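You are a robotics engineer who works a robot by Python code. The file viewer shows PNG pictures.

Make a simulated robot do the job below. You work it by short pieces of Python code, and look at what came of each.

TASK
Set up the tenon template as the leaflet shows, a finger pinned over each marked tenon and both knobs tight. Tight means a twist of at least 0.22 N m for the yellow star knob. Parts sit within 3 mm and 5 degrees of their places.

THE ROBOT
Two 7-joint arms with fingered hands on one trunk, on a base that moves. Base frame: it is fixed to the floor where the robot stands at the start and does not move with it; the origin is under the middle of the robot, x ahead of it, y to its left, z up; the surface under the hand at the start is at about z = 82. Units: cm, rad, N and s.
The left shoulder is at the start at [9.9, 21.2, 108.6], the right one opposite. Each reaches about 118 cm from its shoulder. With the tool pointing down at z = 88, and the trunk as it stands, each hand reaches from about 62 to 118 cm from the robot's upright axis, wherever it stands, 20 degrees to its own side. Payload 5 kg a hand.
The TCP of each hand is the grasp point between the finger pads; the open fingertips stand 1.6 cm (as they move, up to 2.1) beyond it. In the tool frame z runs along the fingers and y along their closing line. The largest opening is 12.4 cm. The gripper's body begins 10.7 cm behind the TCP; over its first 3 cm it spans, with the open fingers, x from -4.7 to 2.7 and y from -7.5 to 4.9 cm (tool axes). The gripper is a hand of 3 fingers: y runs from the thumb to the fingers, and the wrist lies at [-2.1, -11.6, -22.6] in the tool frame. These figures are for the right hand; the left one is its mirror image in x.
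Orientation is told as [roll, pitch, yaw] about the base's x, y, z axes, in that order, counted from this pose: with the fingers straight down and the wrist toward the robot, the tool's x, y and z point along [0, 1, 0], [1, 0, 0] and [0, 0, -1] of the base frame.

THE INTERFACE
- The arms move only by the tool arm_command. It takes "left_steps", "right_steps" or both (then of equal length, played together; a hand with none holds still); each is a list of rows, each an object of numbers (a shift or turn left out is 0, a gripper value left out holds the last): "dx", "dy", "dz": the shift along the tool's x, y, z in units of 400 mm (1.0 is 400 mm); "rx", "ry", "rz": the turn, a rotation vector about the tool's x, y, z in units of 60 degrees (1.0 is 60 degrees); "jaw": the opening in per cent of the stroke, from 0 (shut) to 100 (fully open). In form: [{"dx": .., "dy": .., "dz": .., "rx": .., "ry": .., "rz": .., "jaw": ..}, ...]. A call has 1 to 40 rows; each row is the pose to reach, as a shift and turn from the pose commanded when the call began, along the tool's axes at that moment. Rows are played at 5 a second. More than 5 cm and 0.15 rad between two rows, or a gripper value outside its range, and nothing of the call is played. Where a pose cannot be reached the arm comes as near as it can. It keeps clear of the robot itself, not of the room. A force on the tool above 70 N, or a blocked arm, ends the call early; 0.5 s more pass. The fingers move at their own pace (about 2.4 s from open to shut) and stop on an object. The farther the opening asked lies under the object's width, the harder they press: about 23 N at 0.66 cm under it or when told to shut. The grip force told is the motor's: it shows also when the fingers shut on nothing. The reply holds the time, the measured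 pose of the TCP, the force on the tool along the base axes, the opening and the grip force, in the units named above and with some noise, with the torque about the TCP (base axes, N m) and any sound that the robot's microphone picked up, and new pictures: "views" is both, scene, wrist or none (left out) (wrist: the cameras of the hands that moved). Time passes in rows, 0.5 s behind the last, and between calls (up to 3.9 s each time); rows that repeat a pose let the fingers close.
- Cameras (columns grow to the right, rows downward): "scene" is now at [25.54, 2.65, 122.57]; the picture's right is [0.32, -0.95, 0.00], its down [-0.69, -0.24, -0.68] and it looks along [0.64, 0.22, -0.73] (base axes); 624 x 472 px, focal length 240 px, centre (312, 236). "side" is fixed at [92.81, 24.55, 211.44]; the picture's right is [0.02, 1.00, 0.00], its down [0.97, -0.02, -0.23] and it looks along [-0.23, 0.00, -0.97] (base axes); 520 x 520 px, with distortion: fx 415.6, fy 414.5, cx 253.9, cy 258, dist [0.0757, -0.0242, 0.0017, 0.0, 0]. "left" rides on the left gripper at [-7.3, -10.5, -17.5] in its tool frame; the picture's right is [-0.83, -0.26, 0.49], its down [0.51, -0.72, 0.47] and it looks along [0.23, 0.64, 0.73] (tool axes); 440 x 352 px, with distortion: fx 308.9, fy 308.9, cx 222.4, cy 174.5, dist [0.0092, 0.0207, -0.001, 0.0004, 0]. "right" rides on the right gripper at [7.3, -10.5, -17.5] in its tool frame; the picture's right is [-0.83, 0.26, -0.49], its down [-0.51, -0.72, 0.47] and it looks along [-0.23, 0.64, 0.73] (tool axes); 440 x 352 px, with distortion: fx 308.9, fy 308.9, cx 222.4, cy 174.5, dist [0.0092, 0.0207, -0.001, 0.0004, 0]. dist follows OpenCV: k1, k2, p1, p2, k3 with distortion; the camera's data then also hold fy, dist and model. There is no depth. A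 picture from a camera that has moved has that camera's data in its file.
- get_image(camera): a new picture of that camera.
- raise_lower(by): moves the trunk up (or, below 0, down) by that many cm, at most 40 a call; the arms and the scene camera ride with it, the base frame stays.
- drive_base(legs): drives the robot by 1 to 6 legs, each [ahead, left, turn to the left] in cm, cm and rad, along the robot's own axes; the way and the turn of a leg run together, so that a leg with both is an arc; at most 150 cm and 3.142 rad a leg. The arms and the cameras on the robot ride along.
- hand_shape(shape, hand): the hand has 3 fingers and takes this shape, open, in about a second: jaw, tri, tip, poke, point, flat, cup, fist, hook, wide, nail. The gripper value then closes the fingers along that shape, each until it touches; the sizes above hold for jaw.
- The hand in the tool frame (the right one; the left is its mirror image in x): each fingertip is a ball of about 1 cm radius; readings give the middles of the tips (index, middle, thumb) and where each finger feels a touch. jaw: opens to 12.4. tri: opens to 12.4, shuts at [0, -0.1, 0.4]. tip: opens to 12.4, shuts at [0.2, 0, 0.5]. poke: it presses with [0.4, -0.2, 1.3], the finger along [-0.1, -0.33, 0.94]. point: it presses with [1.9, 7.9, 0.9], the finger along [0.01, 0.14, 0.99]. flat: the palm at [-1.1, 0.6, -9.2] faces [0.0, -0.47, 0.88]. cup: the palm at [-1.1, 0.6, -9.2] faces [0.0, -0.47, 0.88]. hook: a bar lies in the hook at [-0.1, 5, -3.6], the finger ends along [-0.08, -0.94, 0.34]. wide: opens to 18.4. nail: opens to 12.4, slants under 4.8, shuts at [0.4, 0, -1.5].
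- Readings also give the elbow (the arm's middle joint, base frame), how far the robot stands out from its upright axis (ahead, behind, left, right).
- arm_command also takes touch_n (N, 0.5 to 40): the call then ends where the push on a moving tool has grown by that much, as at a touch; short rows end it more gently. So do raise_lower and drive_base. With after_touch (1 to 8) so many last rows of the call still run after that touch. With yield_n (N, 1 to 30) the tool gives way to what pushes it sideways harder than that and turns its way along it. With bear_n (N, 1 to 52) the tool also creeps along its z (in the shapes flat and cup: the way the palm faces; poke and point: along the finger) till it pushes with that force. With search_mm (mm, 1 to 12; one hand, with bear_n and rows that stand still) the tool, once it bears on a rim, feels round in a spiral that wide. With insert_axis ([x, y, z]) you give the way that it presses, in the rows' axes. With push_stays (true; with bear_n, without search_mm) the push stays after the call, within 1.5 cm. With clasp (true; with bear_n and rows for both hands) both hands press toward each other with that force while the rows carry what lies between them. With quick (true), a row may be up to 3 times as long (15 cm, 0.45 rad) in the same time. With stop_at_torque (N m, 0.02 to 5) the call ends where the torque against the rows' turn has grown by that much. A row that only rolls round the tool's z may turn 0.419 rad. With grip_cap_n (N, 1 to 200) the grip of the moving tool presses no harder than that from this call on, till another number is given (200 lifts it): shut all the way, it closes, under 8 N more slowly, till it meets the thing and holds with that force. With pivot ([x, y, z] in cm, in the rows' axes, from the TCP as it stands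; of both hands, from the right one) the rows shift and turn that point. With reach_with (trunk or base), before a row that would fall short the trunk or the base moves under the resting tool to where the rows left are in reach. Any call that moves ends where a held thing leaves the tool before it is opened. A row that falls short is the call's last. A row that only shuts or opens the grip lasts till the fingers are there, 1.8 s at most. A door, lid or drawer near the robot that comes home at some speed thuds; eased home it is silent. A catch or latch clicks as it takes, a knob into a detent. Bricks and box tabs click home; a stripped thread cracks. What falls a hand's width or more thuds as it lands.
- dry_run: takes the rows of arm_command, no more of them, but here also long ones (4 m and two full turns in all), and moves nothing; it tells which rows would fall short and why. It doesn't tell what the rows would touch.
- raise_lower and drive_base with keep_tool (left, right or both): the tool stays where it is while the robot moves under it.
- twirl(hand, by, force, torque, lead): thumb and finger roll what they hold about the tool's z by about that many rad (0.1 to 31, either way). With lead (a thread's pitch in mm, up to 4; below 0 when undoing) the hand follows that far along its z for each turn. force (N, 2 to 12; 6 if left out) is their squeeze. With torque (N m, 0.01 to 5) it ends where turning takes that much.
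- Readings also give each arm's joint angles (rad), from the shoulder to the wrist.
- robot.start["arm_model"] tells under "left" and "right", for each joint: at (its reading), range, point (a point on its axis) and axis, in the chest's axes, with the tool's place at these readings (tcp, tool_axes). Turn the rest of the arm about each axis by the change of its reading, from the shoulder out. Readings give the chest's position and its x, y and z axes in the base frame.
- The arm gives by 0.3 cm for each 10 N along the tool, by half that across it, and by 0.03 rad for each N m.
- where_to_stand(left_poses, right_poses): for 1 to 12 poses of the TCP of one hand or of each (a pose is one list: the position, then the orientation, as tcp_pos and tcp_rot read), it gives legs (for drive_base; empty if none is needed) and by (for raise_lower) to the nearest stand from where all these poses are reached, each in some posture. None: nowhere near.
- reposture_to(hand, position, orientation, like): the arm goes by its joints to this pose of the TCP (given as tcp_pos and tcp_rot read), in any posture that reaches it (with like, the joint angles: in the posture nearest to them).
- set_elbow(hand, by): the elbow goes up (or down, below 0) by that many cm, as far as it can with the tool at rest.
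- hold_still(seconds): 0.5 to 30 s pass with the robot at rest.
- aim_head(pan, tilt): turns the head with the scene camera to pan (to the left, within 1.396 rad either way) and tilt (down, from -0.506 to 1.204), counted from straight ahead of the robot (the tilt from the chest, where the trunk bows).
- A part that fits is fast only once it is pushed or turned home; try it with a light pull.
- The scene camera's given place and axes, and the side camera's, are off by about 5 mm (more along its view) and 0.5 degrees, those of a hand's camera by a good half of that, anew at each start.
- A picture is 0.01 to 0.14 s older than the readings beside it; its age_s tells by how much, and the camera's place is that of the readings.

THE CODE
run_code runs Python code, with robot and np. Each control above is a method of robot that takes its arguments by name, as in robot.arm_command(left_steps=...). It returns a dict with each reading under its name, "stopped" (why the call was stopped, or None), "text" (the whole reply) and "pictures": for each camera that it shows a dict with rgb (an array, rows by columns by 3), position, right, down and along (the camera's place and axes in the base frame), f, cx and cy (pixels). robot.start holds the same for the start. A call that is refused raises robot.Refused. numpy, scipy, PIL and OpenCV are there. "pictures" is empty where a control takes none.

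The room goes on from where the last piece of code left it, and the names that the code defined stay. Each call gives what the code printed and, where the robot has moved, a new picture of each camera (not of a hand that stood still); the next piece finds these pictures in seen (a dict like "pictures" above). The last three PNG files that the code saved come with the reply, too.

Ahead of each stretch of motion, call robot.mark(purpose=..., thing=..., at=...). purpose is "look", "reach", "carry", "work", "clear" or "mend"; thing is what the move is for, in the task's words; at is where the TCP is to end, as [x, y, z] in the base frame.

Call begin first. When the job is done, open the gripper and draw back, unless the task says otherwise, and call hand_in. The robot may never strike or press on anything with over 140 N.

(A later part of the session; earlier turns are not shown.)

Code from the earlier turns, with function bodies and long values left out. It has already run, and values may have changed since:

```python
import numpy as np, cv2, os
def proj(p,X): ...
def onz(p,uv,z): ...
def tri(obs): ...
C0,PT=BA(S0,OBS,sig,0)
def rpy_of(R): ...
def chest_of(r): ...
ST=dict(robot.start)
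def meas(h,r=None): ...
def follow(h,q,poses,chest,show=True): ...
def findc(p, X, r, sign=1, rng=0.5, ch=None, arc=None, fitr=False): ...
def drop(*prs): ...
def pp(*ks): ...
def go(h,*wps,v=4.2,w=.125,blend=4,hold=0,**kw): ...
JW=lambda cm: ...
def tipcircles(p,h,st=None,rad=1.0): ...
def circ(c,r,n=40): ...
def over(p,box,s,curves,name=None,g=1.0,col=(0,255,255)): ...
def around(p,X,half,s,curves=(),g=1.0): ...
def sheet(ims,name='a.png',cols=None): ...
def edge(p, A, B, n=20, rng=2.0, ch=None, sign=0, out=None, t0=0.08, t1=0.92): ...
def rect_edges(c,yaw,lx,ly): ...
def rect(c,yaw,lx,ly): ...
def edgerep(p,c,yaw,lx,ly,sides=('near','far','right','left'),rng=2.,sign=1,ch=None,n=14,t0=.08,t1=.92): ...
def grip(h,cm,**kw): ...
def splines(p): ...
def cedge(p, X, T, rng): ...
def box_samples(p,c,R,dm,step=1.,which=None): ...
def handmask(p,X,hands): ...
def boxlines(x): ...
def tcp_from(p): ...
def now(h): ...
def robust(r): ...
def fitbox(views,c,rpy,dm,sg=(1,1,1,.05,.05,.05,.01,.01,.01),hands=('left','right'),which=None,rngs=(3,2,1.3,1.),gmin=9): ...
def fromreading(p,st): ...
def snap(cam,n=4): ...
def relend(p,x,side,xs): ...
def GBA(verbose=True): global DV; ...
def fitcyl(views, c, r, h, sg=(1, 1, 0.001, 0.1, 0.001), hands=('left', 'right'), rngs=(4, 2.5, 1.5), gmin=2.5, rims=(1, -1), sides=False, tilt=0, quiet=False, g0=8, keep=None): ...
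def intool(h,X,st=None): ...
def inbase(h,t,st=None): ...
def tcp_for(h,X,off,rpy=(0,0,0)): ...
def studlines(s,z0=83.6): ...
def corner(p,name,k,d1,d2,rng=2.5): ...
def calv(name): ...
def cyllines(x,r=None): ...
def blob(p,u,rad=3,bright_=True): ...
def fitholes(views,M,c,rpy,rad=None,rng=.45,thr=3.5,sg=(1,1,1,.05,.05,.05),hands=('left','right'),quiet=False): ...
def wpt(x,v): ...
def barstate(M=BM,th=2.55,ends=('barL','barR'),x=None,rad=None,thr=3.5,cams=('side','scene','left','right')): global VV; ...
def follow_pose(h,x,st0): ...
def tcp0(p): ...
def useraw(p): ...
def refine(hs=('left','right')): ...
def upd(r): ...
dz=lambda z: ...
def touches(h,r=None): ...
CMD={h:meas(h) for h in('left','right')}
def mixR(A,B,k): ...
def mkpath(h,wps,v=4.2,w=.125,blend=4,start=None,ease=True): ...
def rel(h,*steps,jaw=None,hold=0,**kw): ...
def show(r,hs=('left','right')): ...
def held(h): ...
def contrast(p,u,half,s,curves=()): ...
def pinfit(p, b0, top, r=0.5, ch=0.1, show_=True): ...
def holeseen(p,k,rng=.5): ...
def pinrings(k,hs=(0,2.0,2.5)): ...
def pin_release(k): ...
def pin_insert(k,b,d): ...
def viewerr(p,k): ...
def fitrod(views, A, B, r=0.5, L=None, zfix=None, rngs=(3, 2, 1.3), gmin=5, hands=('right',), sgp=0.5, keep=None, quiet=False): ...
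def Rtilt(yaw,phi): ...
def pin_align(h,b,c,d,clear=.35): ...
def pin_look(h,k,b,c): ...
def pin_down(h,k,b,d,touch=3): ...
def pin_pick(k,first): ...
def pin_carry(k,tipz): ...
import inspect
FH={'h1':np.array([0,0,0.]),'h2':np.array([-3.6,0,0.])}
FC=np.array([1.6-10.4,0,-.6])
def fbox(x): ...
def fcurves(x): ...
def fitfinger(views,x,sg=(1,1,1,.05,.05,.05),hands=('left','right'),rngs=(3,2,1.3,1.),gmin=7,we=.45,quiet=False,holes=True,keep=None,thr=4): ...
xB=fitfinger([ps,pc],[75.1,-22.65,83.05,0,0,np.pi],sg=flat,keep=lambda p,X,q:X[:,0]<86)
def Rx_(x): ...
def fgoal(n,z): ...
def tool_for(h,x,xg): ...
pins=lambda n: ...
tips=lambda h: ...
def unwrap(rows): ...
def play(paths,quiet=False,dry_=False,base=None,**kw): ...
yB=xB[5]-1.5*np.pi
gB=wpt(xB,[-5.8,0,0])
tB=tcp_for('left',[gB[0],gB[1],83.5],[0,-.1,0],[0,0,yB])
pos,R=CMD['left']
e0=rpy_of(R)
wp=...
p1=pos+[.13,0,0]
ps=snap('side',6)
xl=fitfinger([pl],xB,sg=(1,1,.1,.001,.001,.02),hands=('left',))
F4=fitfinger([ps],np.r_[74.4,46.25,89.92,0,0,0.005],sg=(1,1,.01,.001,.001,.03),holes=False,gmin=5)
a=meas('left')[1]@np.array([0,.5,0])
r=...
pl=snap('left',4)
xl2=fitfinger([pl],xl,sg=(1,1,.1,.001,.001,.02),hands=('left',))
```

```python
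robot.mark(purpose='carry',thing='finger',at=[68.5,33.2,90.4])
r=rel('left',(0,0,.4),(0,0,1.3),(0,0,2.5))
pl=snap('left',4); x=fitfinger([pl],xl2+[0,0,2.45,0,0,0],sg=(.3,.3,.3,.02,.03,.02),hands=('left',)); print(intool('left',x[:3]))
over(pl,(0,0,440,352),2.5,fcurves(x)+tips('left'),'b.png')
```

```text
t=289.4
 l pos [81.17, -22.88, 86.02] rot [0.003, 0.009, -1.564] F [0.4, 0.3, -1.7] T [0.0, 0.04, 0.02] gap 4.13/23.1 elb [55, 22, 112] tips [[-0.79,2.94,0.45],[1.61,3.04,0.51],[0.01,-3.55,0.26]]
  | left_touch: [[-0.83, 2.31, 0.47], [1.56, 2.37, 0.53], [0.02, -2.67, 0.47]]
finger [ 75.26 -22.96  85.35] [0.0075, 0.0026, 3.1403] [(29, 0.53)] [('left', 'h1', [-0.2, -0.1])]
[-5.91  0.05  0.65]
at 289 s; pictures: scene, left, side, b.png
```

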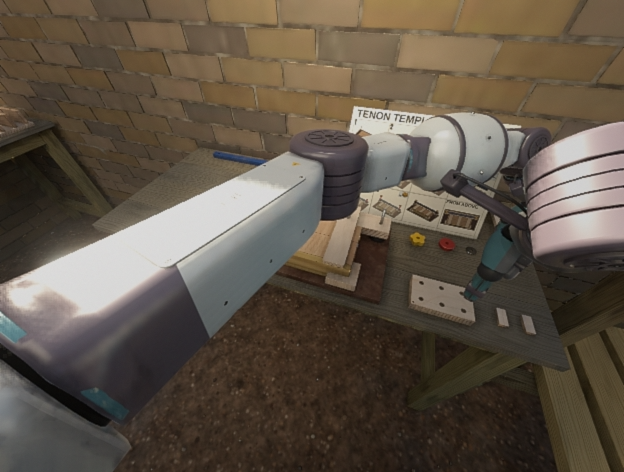

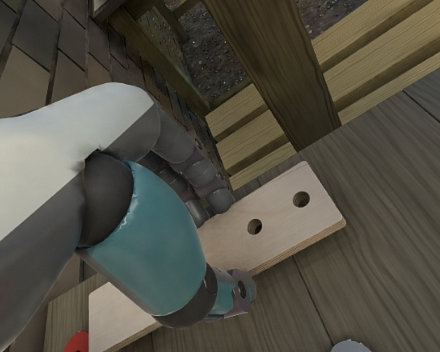

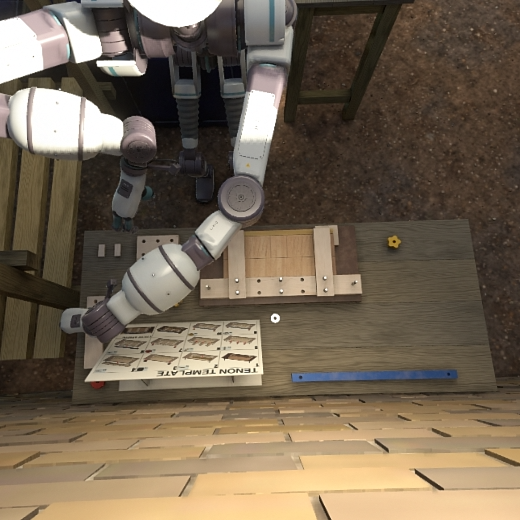

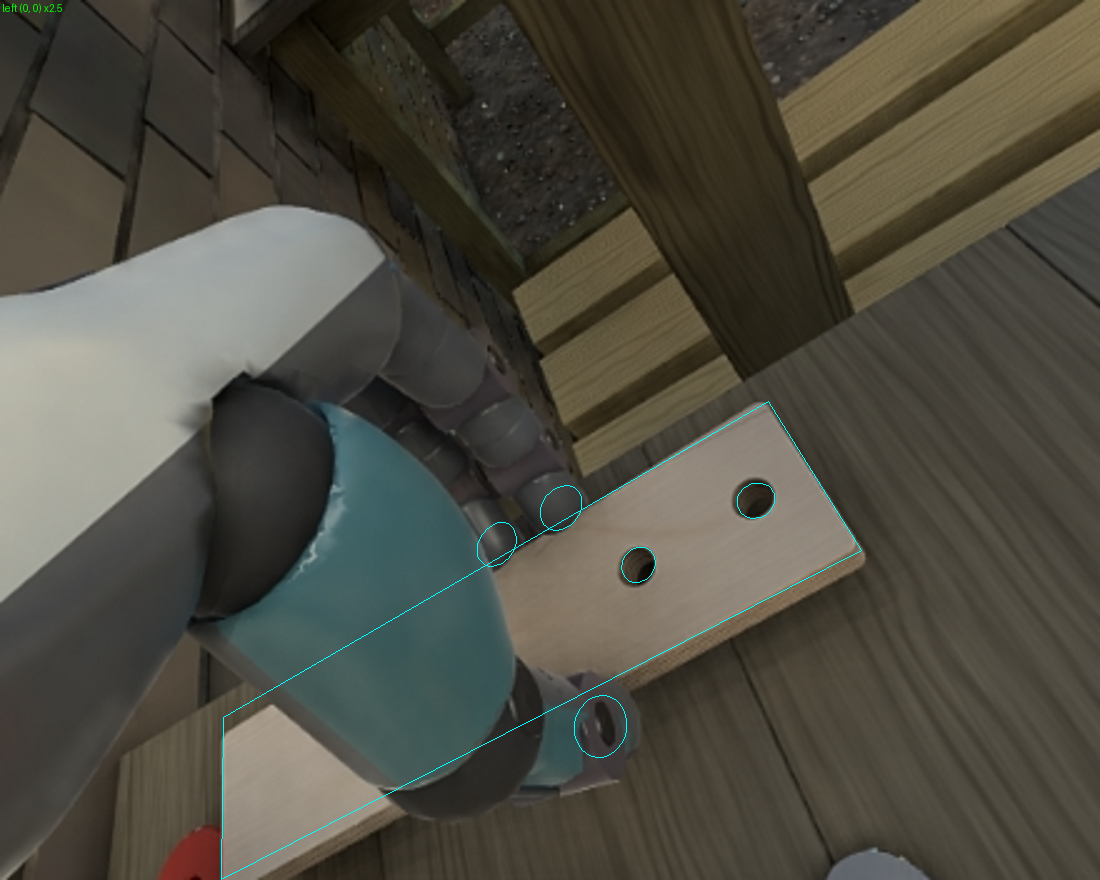

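```python
def vis_left(p,X,q):
    if p['cam']!='left': return np.ones(len(X),bool)
    u=proj(p,X); return ((u[:,0]>238)&((u[:,1]<255)|(u[:,0]>262)))|((u[:,0]<150)&(u[:,1]>270+(u[:,0]-90)*.85))
x=fitfinger([pl],x+[0,0,0,0,0,.04],sg=(.3,.3,.15,.02,.02,.05),hands=(),keep=vis_left,rngs=(4,3,2,1.3,1)); print(intool('left',x[:3]))
over(pl,(0,0,440,352),2.5,fcurves(x)+tips('left'),'b.png')
tp,tr=tool_for('left',x,fgoal(2,93.7)+[-.1,.05,0,0,0,0]); print(tp,tr)
st0=dict(ST); p0=CMD['left'][0]
wp=[([75,p0[1],96],[0,0,-1.56]),([72.5,-10,100],[0,0,-1.1]),([73.5,13,100.5],[0,0,0]),([tp[0]+.3,tp[1]-.5,98],[tr[0],tr[1],tr[2]-.12]),(tp,tr)]
print(go('left',*wp,dry_=True,v=3.8,w=.125,blend=3),len(mkpath('left',wp,3.8,.125,3)))
# clearance of the carried finger to the leaflet
off=np.array([intool('left',c_) for c_ in np.concatenate(boxlines(fbox(x)))])
m=9
for pos_,R_,_ in mkpath('left',wp,1,.03,3):
    C=pos_+off@R_.T; C=C[C[:,1]>-17.5]
    if len(C): m=min(m,(-((C[:,0]-81.8)*.866-(C[:,2]-82.7)*.5)).min())
print('leaflet clearance',m)
```

```text
finger [ 75.28 -23.03  85.28] [0.0136, 0.006, 3.1706] [(37, 0.28)] [('left', 'h1', [-0.6, -0.3])]
[-5.89  0.12  0.72]
[68.54 33.18 94.4 ] [-0.    0.02  1.55]
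every row is in reach 30
leaflet clearance 0.9730068989155711
at 289 s; pictures: scene, side, b.png
```

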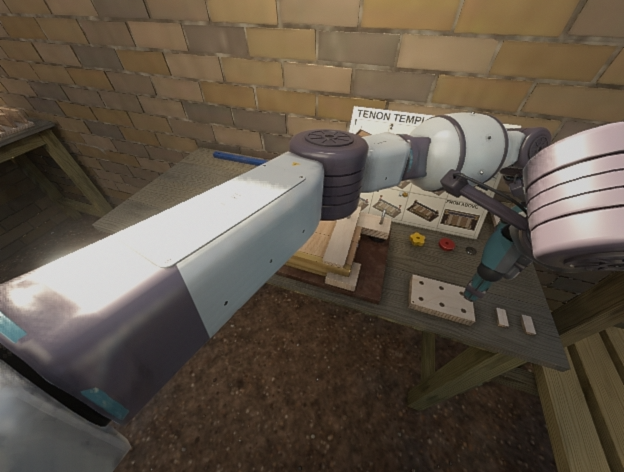

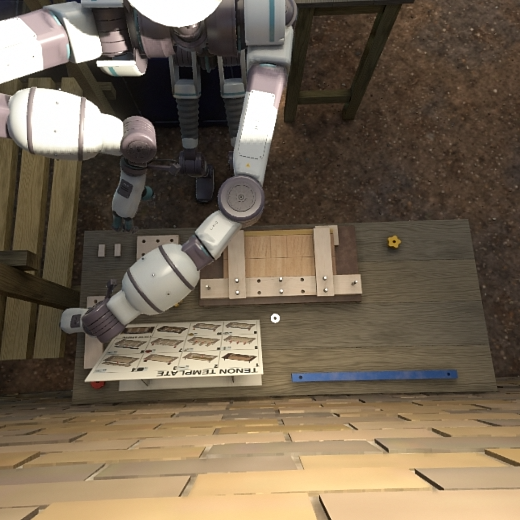

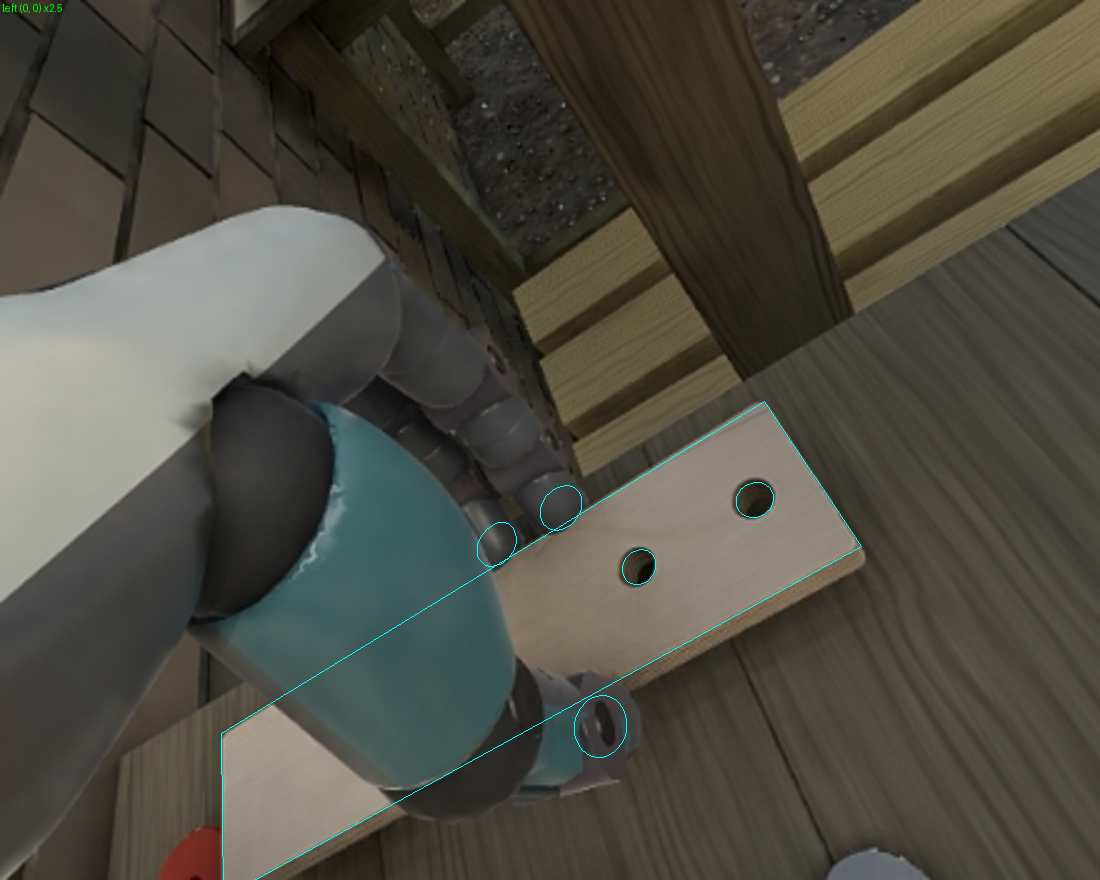

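```python
wp[0]=([73,p0[1],97.5],[0,0,-1.56]); wp[1]=([71.5,-10,100.5],[0,0,-1.1])
m=9
for pos_,R_,_ in mkpath('left',wp,1,.03,3):
    C=pos_+off@R_.T; C=C[C[:,1]>-17.5]
    if len(C): m=min(m,(-((C[:,0]-81.8)*.866-(C[:,2]-82.7)*.5)).min())
dr=go('left',*wp,dry_=True,v=3.8,w=.125,blend=3); print('leaflet clearance',m,dr)
if m>2.5 and dr.startswith('every'):
    r=go('left',*wp,v=3.8,w=.125,blend=3,hold=1)
    xr=follow_pose('left',x,st0); print('by readings',xr)
    ps=snap('side',8); pc=snap('scene',4); pl=snap('left',4)
    xh=fitfinger([pl],xr,sg=(.5,.5,.3,.03,.03,.03),hands=(),keep=vis_left,thr=3); print(intool('left',xh[:3]))
    xs=fitfinger([ps,pc],xh,sg=(1,1,.3,.02,.02,.02),holes=False,gmin=5)
    for k in FH:
        cc,uv,s,rr=findc(ps,wpt(xs,FH[k]),.48,rng=.3,arc=(100,260)); print(k,cc,s, 'left cam',findc(pl,wpt(xh,FH[k]),.55,rng=.3,fitr=True)[::3])
    for k in('Bn1','Bf1','Bn3','Bf3'): print(k,holeseen(ps,k)[0]-PT[k],holeseen(pl,k)[0]-PT[k],holeseen(pl,k)[1])
    over(pl,(0,0,440,352),2.5,fcurves(xh)+pins(2),'b.png')
    sheet([around(ps,wpt(xs,[-5,0,0]),(25,35),13,fcurves(xs)+pins(2)),around(pc,wpt(xs,[-7,0,0]),(35,35),13,fcurves(xs)+pins(2))])
```

```text
leaflet clearance 3.1532769435421604 every row is in reach
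t=292.7 STOP: stopped in row 15 (left hand): the held thing left the tool; the comma
 l pos [72.58, 1.68, 100.44] rot [-0.005, -0.005, -0.536] F [0.7, -0.6, 0.2] T [0.05, 0.03, 0.01] gap 1.5/0.0 elb [50, 51, 130] tips [[-0.94,1.7,0.54],[1.53,1.8,0.54],[-0.03,-1.8,0.38]]
  | heard: thud
by readings [69.68 -3.45 99.75  0.03 -0.   -2.08]
finger [69.8  -3.23 99.85] [0.0306, -0.0095, -2.0762] [(16, 0.3)] []
[-5.63  0.11  0.62]
finger [70.01 -2.96 99.76] [0.0245, -0.0045, -2.0701] [(16, 0.09), (42, 0.11)] []
h1 [69.99 -2.62 99.76] 0.10612305422060446 left cam (array([69.92, -2.91, 99.85]), np.float64(0.539739670868663))
h2 [71.86 -0.11 99.75] 0.2561165103013221 left cam (array([71.27, -0.3 , 99.81]), np.float64(0.5139270102790608))
Bn1 [-0.03  0.01  0.  ] [ 8.5  -5.66  0.  ] 3.280348856373019
Bf1 [-0.08  0.07  0.  ] [-3.3   1.03  0.  ] 0.08758428141928074
Bn3 [-0.09  0.1   0.  ] [ 0.18 -0.02  0.  ] 1.6875389974302379e-15
Bf3 [-0.09  0.09  0.  ] [-0.11  0.48  0.  ] 1.865174681370263e-15
at 293 s; pictures: scene, left, side, b.png, a.png
```

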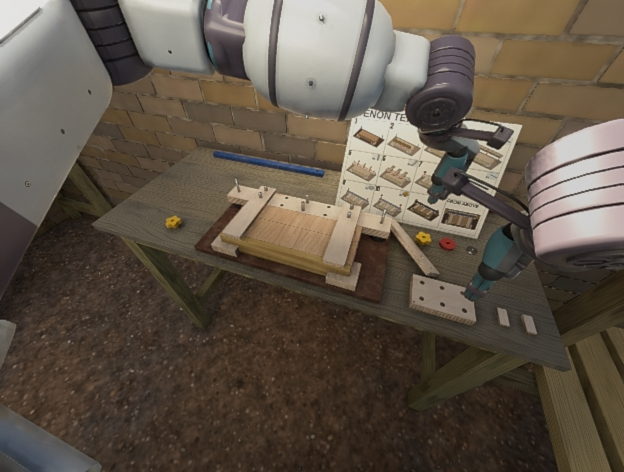

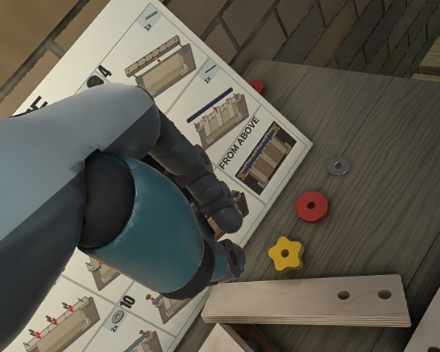

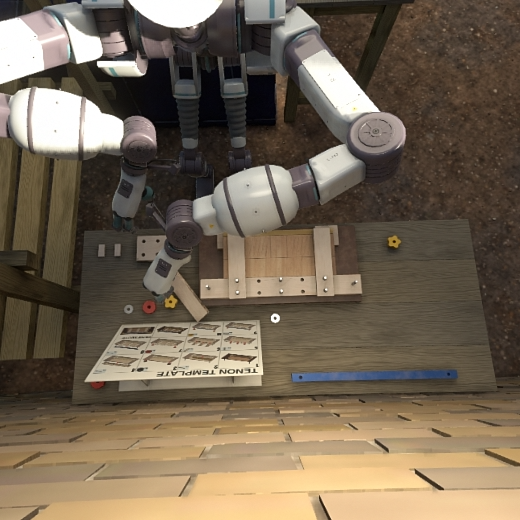

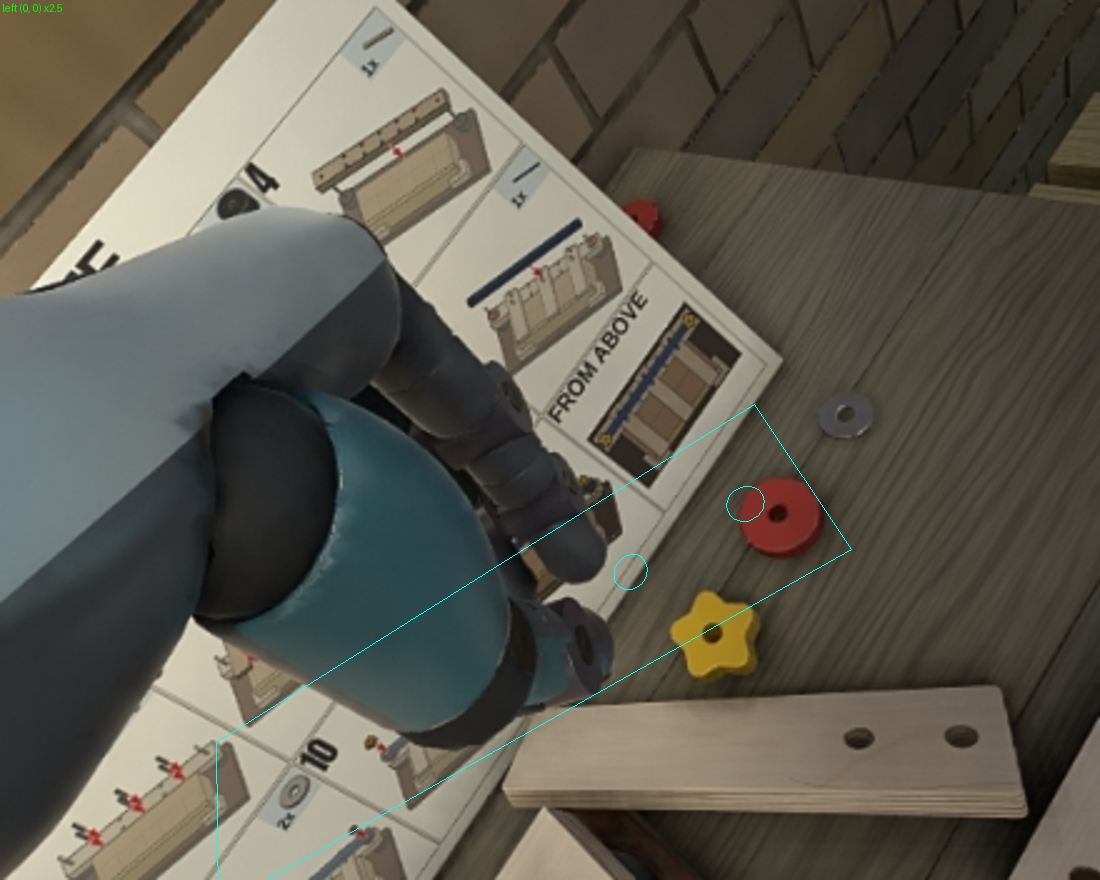

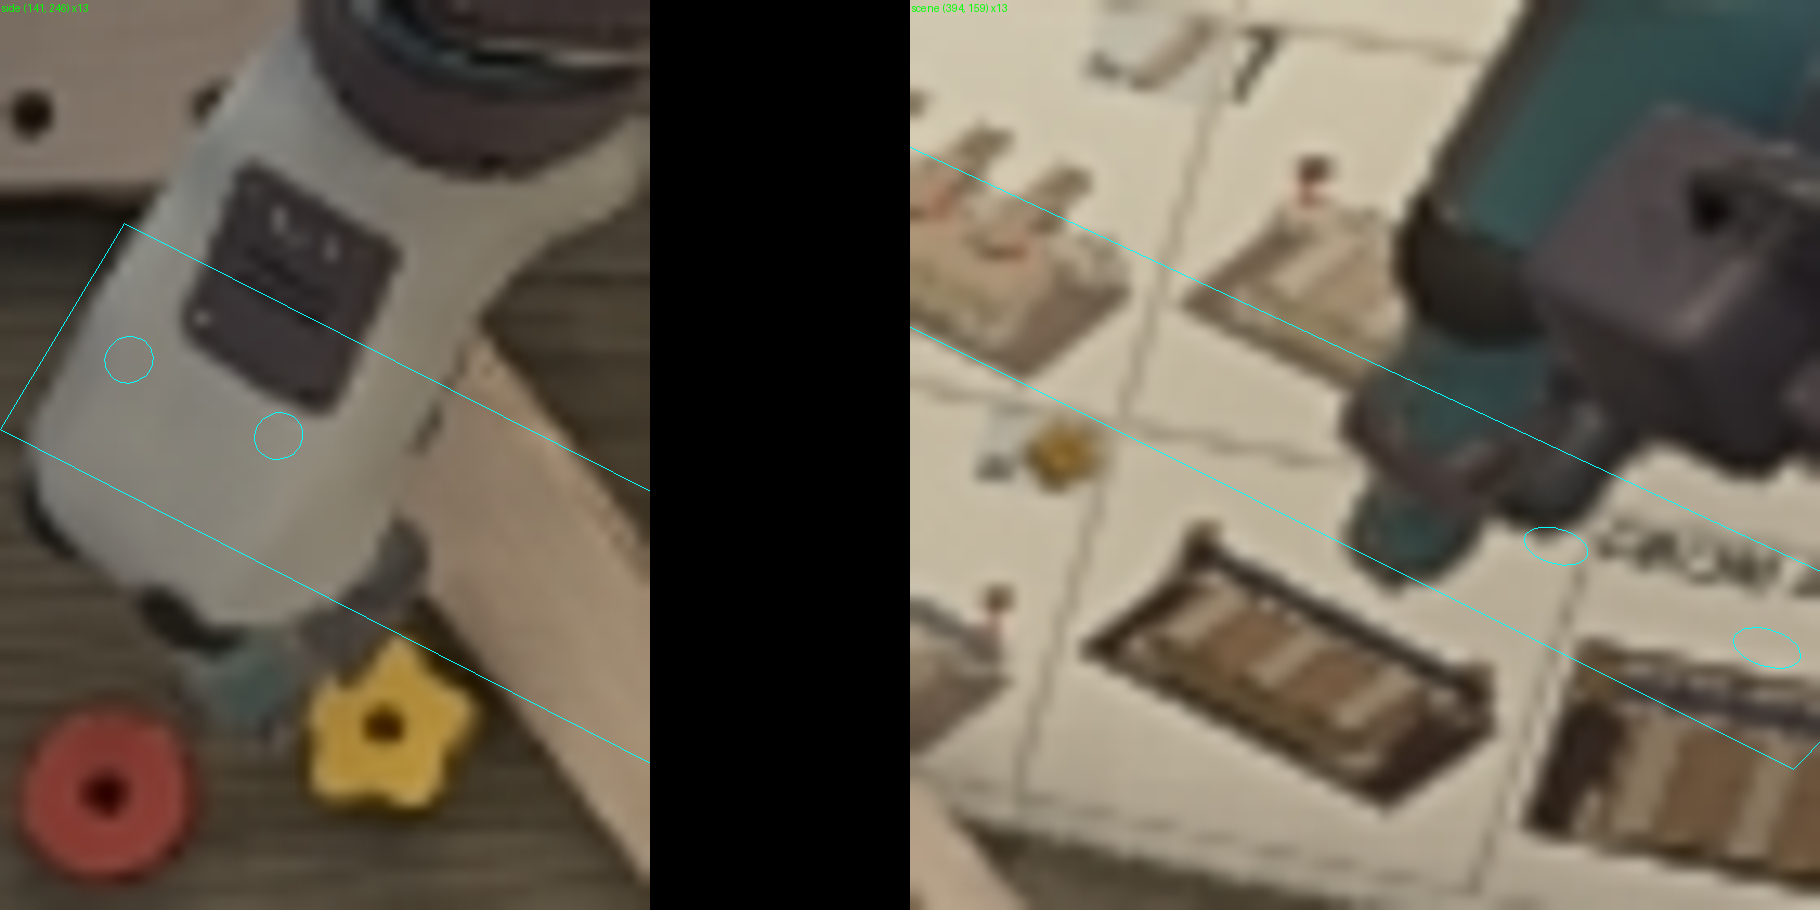

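```python
pr=snap('right',4)
print(onz(pl,[385,294],83.5),onz(pl,[343.5,295],83.6))
sheet([around(ps,[73,3,84],(36,40),12),around(pc,[73,3,84],(40,40),12)])
over(pl,(160,200,440,352),6,[],'b.png')
over(pr,(0,0,440,352),3,[],'c.png')
```

```text
[65.79 -2.75 83.5 ] [68.72 -0.47 83.6 ]
at 293 s; pictures: a.png, b.png, c.png
```

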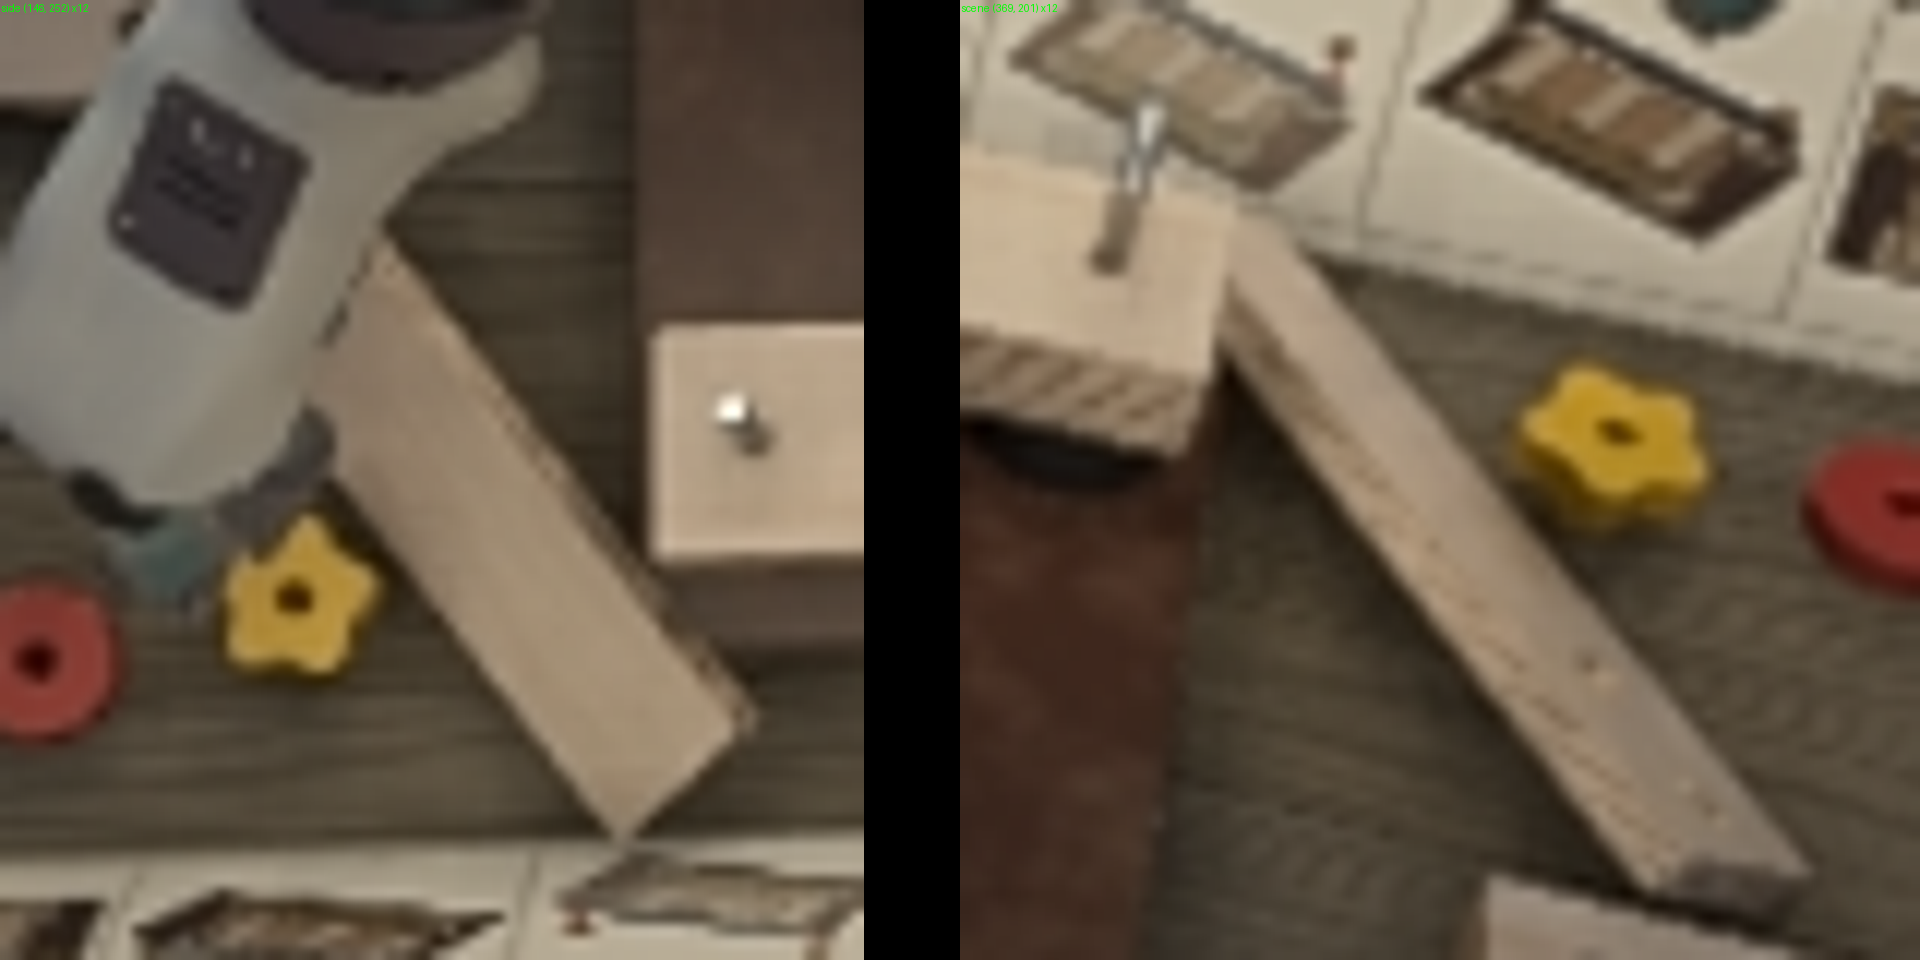

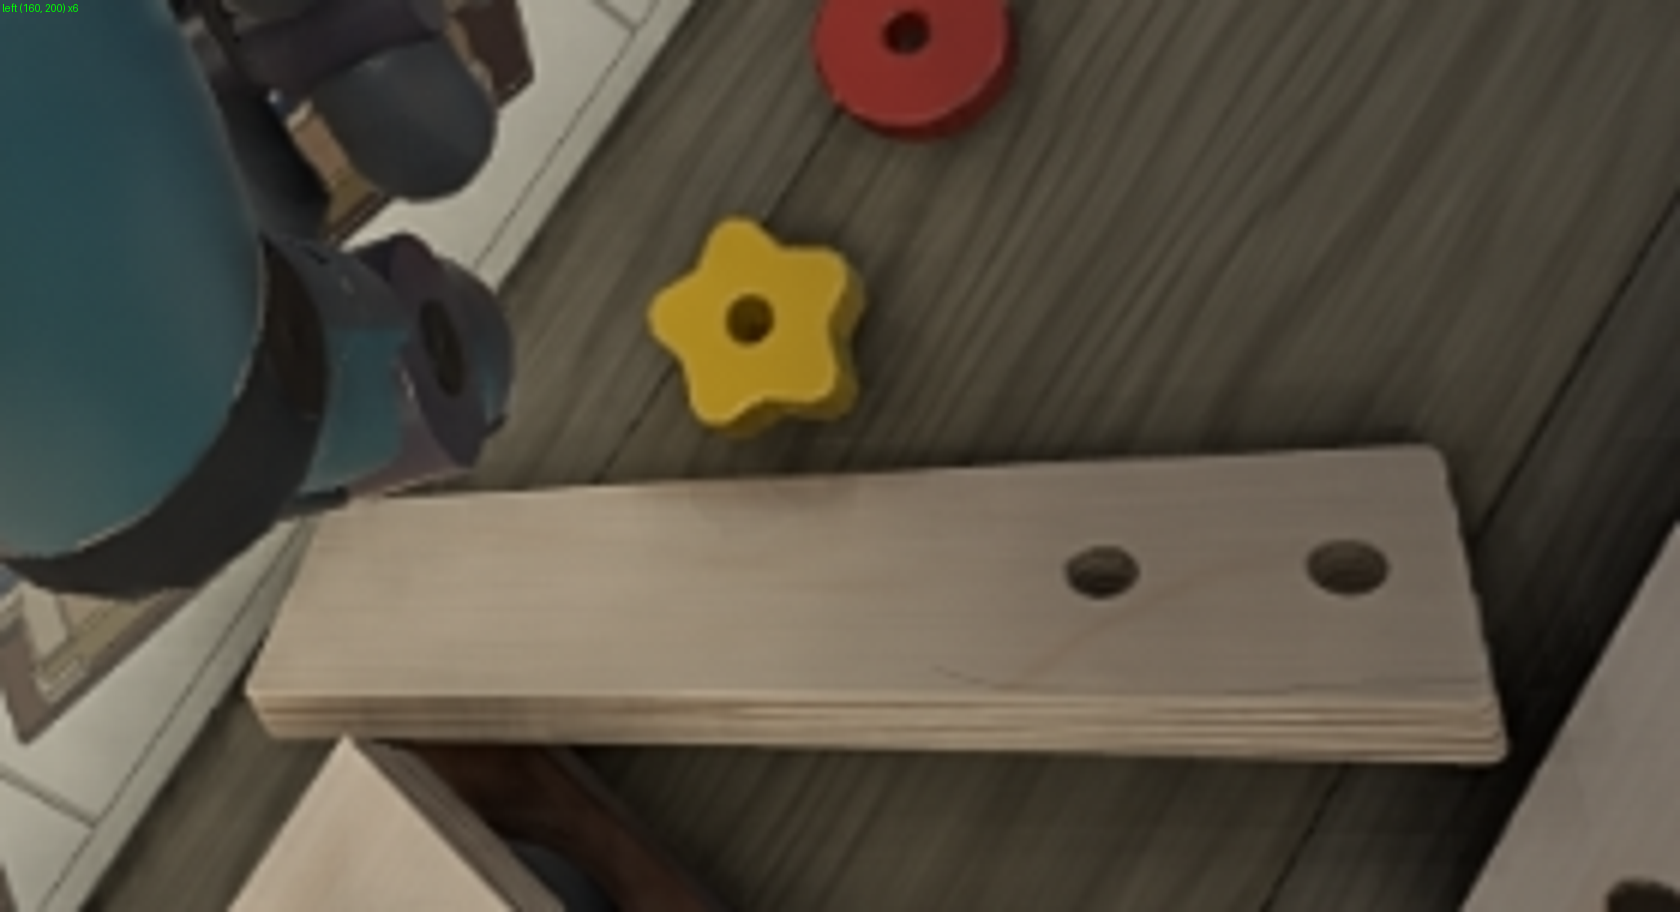

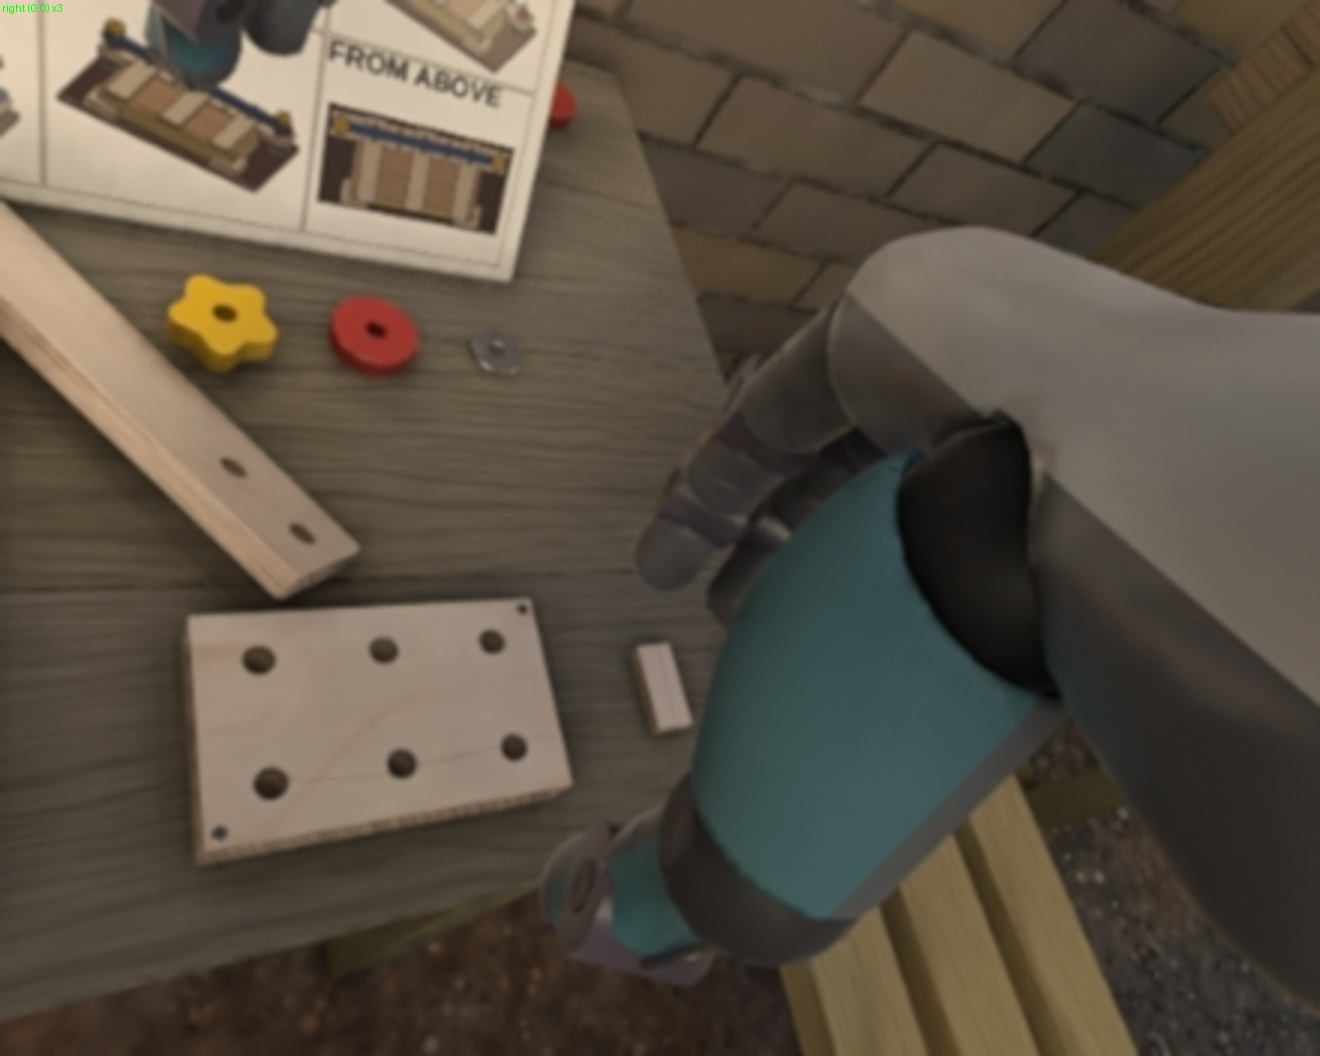

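```python
h1=tri([(pl,[384.5,294.5]),(pr,[100.3,177.3])]) if False else None
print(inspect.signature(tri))
def tri2(obs):
    A=np.zeros((3,3)); b_=np.zeros(3)
    for p,u in obs:
        d_=onz(p,u,80)-p['position']; d_/=np.linalg.norm(d_); M_=np.eye(3)-np.outer(d_,d_); A+=M_; b_+=M_@p['position']
    return np.linalg.solve(A,b_)
h1=tri2([(pl,[384.2,294.1]),(pr,[100.3,177.2])]); h2_=tri2([(pl,[343.2,294.8]),(pr,[77.5,155.3])]); print(h1,h2_)
d_=h1-h2_; x0=np.r_[h1,-.45,0,np.arctan2(d_[1],d_[0])]
kp=lambda p,X,q: (X[:,0]>71.5) if p['cam']=='side' else (X[:,0]<78) if p['cam']=='scene' else ((proj(p,X)[:,0]>232)|(proj(p,X)[:,1]>292)) if p['cam']=='left' else np.ones(len(X),bool)
xD=fitfinger([ps,pc,pl,pr],x0,sg=(1,1,1,.3,.05,.1),hands=(),holes=False,keep=kp,rngs=(6,4,3,2,1.3,1))
print(np.concatenate(boxlines(fbox(xD))).round(2))
cv=fcurves(xD)+boxlines(fbox(xD))[1:]
sheet([around(ps,[73,3,84],(36,40),9,cv),around(pc,[73,3,84],(40,40),9,cv),over(pl,(190,230,440,352),3,cv),over(pr,(0,40,180,220),4,cv)],cols=2)
kn=findc(ps,[75.8,-.8,84.35],.42,rng=.8)[0]; print('knob',kn,findc(pl,kn,.42,rng=.5)[0],findc(pr,kn,.42,rng=.5)[0])
```

```text
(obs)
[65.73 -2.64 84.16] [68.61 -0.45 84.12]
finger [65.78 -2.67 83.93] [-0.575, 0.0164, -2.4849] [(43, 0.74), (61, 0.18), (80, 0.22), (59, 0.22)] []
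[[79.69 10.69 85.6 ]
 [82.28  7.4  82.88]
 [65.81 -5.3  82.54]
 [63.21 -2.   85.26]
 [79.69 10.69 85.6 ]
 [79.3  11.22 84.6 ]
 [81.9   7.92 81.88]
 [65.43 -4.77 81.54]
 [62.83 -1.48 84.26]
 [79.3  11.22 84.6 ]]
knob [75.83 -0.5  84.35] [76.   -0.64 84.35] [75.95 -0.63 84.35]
at 293 s; pictures: a.png
```

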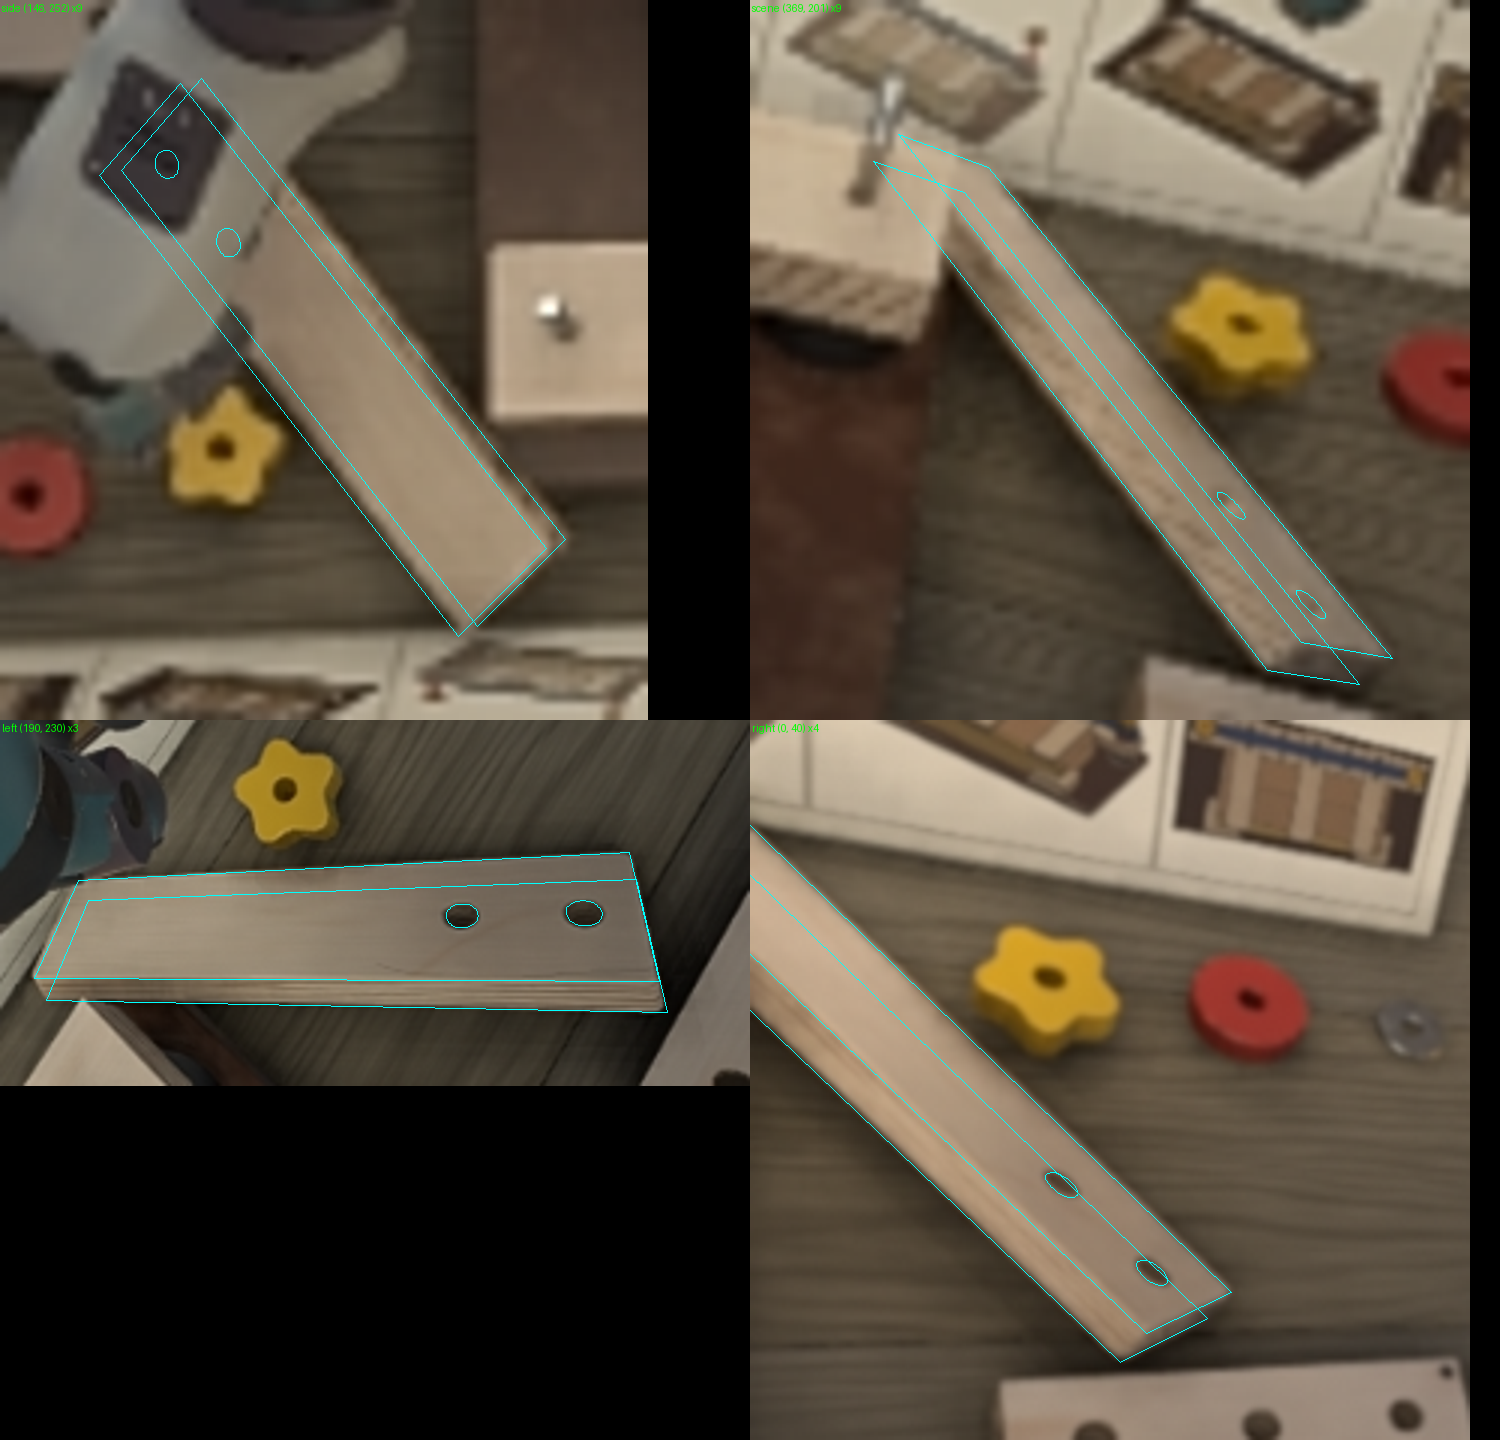

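```python
ex=np.array([np.cos(xD[5]),np.sin(xD[5]),0]); eu=np.array([-ex[1],ex[0],0]); yD=xD[5]+np.pi/2; print(ex,eu,yD)
tP=xD[:3]-3.9*ex+(-1.0+4.35)*eu; print(tP)
wp=[([tP[0],tP[1],93],[0,0,yD],JW(6.6)),([tP[0],tP[1],87.6],[0,0,yD])]
tG=xD[:3]-3.9*ex-1.05*eu
print(go('left',*wp,([tP[0],tP[1],84.9],[0,0,yD]),([tG[0],tG[1],85.4],[0,0,yD]),([tG[0],tG[1],83.5],[0,0,yD]),dry_=True,v=2.4,blend=0))
```

```text
[-0.79 -0.61  0.  ] [ 0.61 -0.79  0.  ] -0.9141080684737108
[70.91 -2.95 83.93]
every row is in reach
at 293 s; pictures: scene, side
```

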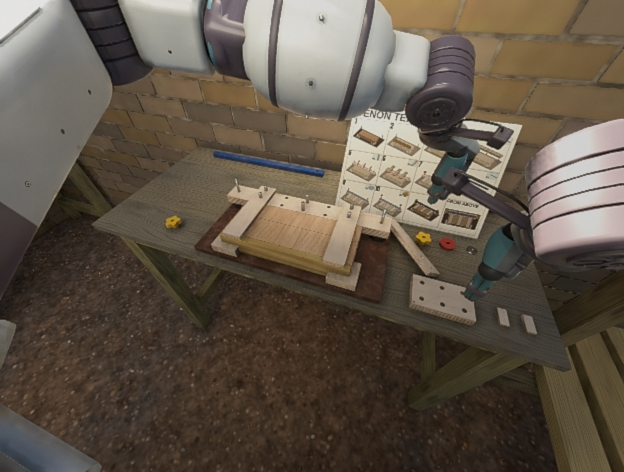

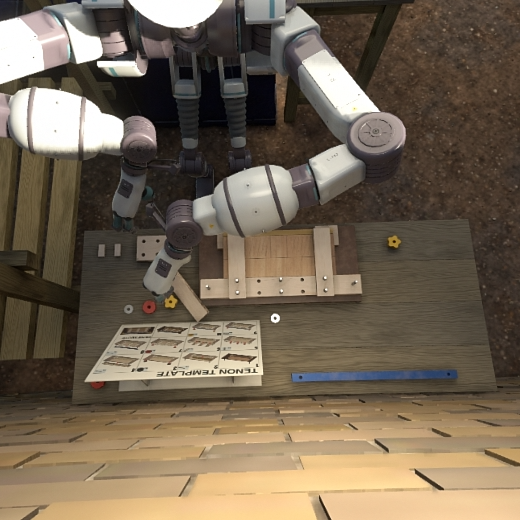

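```python
robot.mark(purpose='mend',thing='finger',at=[70.9,-2.95,85.0])
r=go('left',*wp,v=2.0,blend=2,hold=1)
pl=snap('left',4); pr=snap('right',3); ps=snap('side',3)
xl=fitfinger([pl],xD,sg=(.5,.5,.2,.03,.02,.03),hands=(),holes=False,keep=vis_left,rngs=(5,3,2,1.3)); print(intool('left',xl[:3]))
over(pl,(0,0,440,352),2.5,fcurves(xl)+tips('left'),'b.png')
```

```text
t=295.4
 l pos [71.04, -2.96, 87.57] rot [0.002, -0.005, -0.914] F [-0.5, -0.5, 0.0] T [0.0, 0.0, -0.03] gap 6.34/0.0 elb [53, 48, 122] tips [[-0.87,4.19,0.49],[1.59,4.28,0.51],[-0.02,-4.42,0.44]]
finger [65.75 -2.66 83.95] [-0.5768, 0.0163, -2.4831] [(35, 0.12)] []
[-4.01 -3.49  3.6 ]
at 295 s; pictures: scene, left, side, b.png
```

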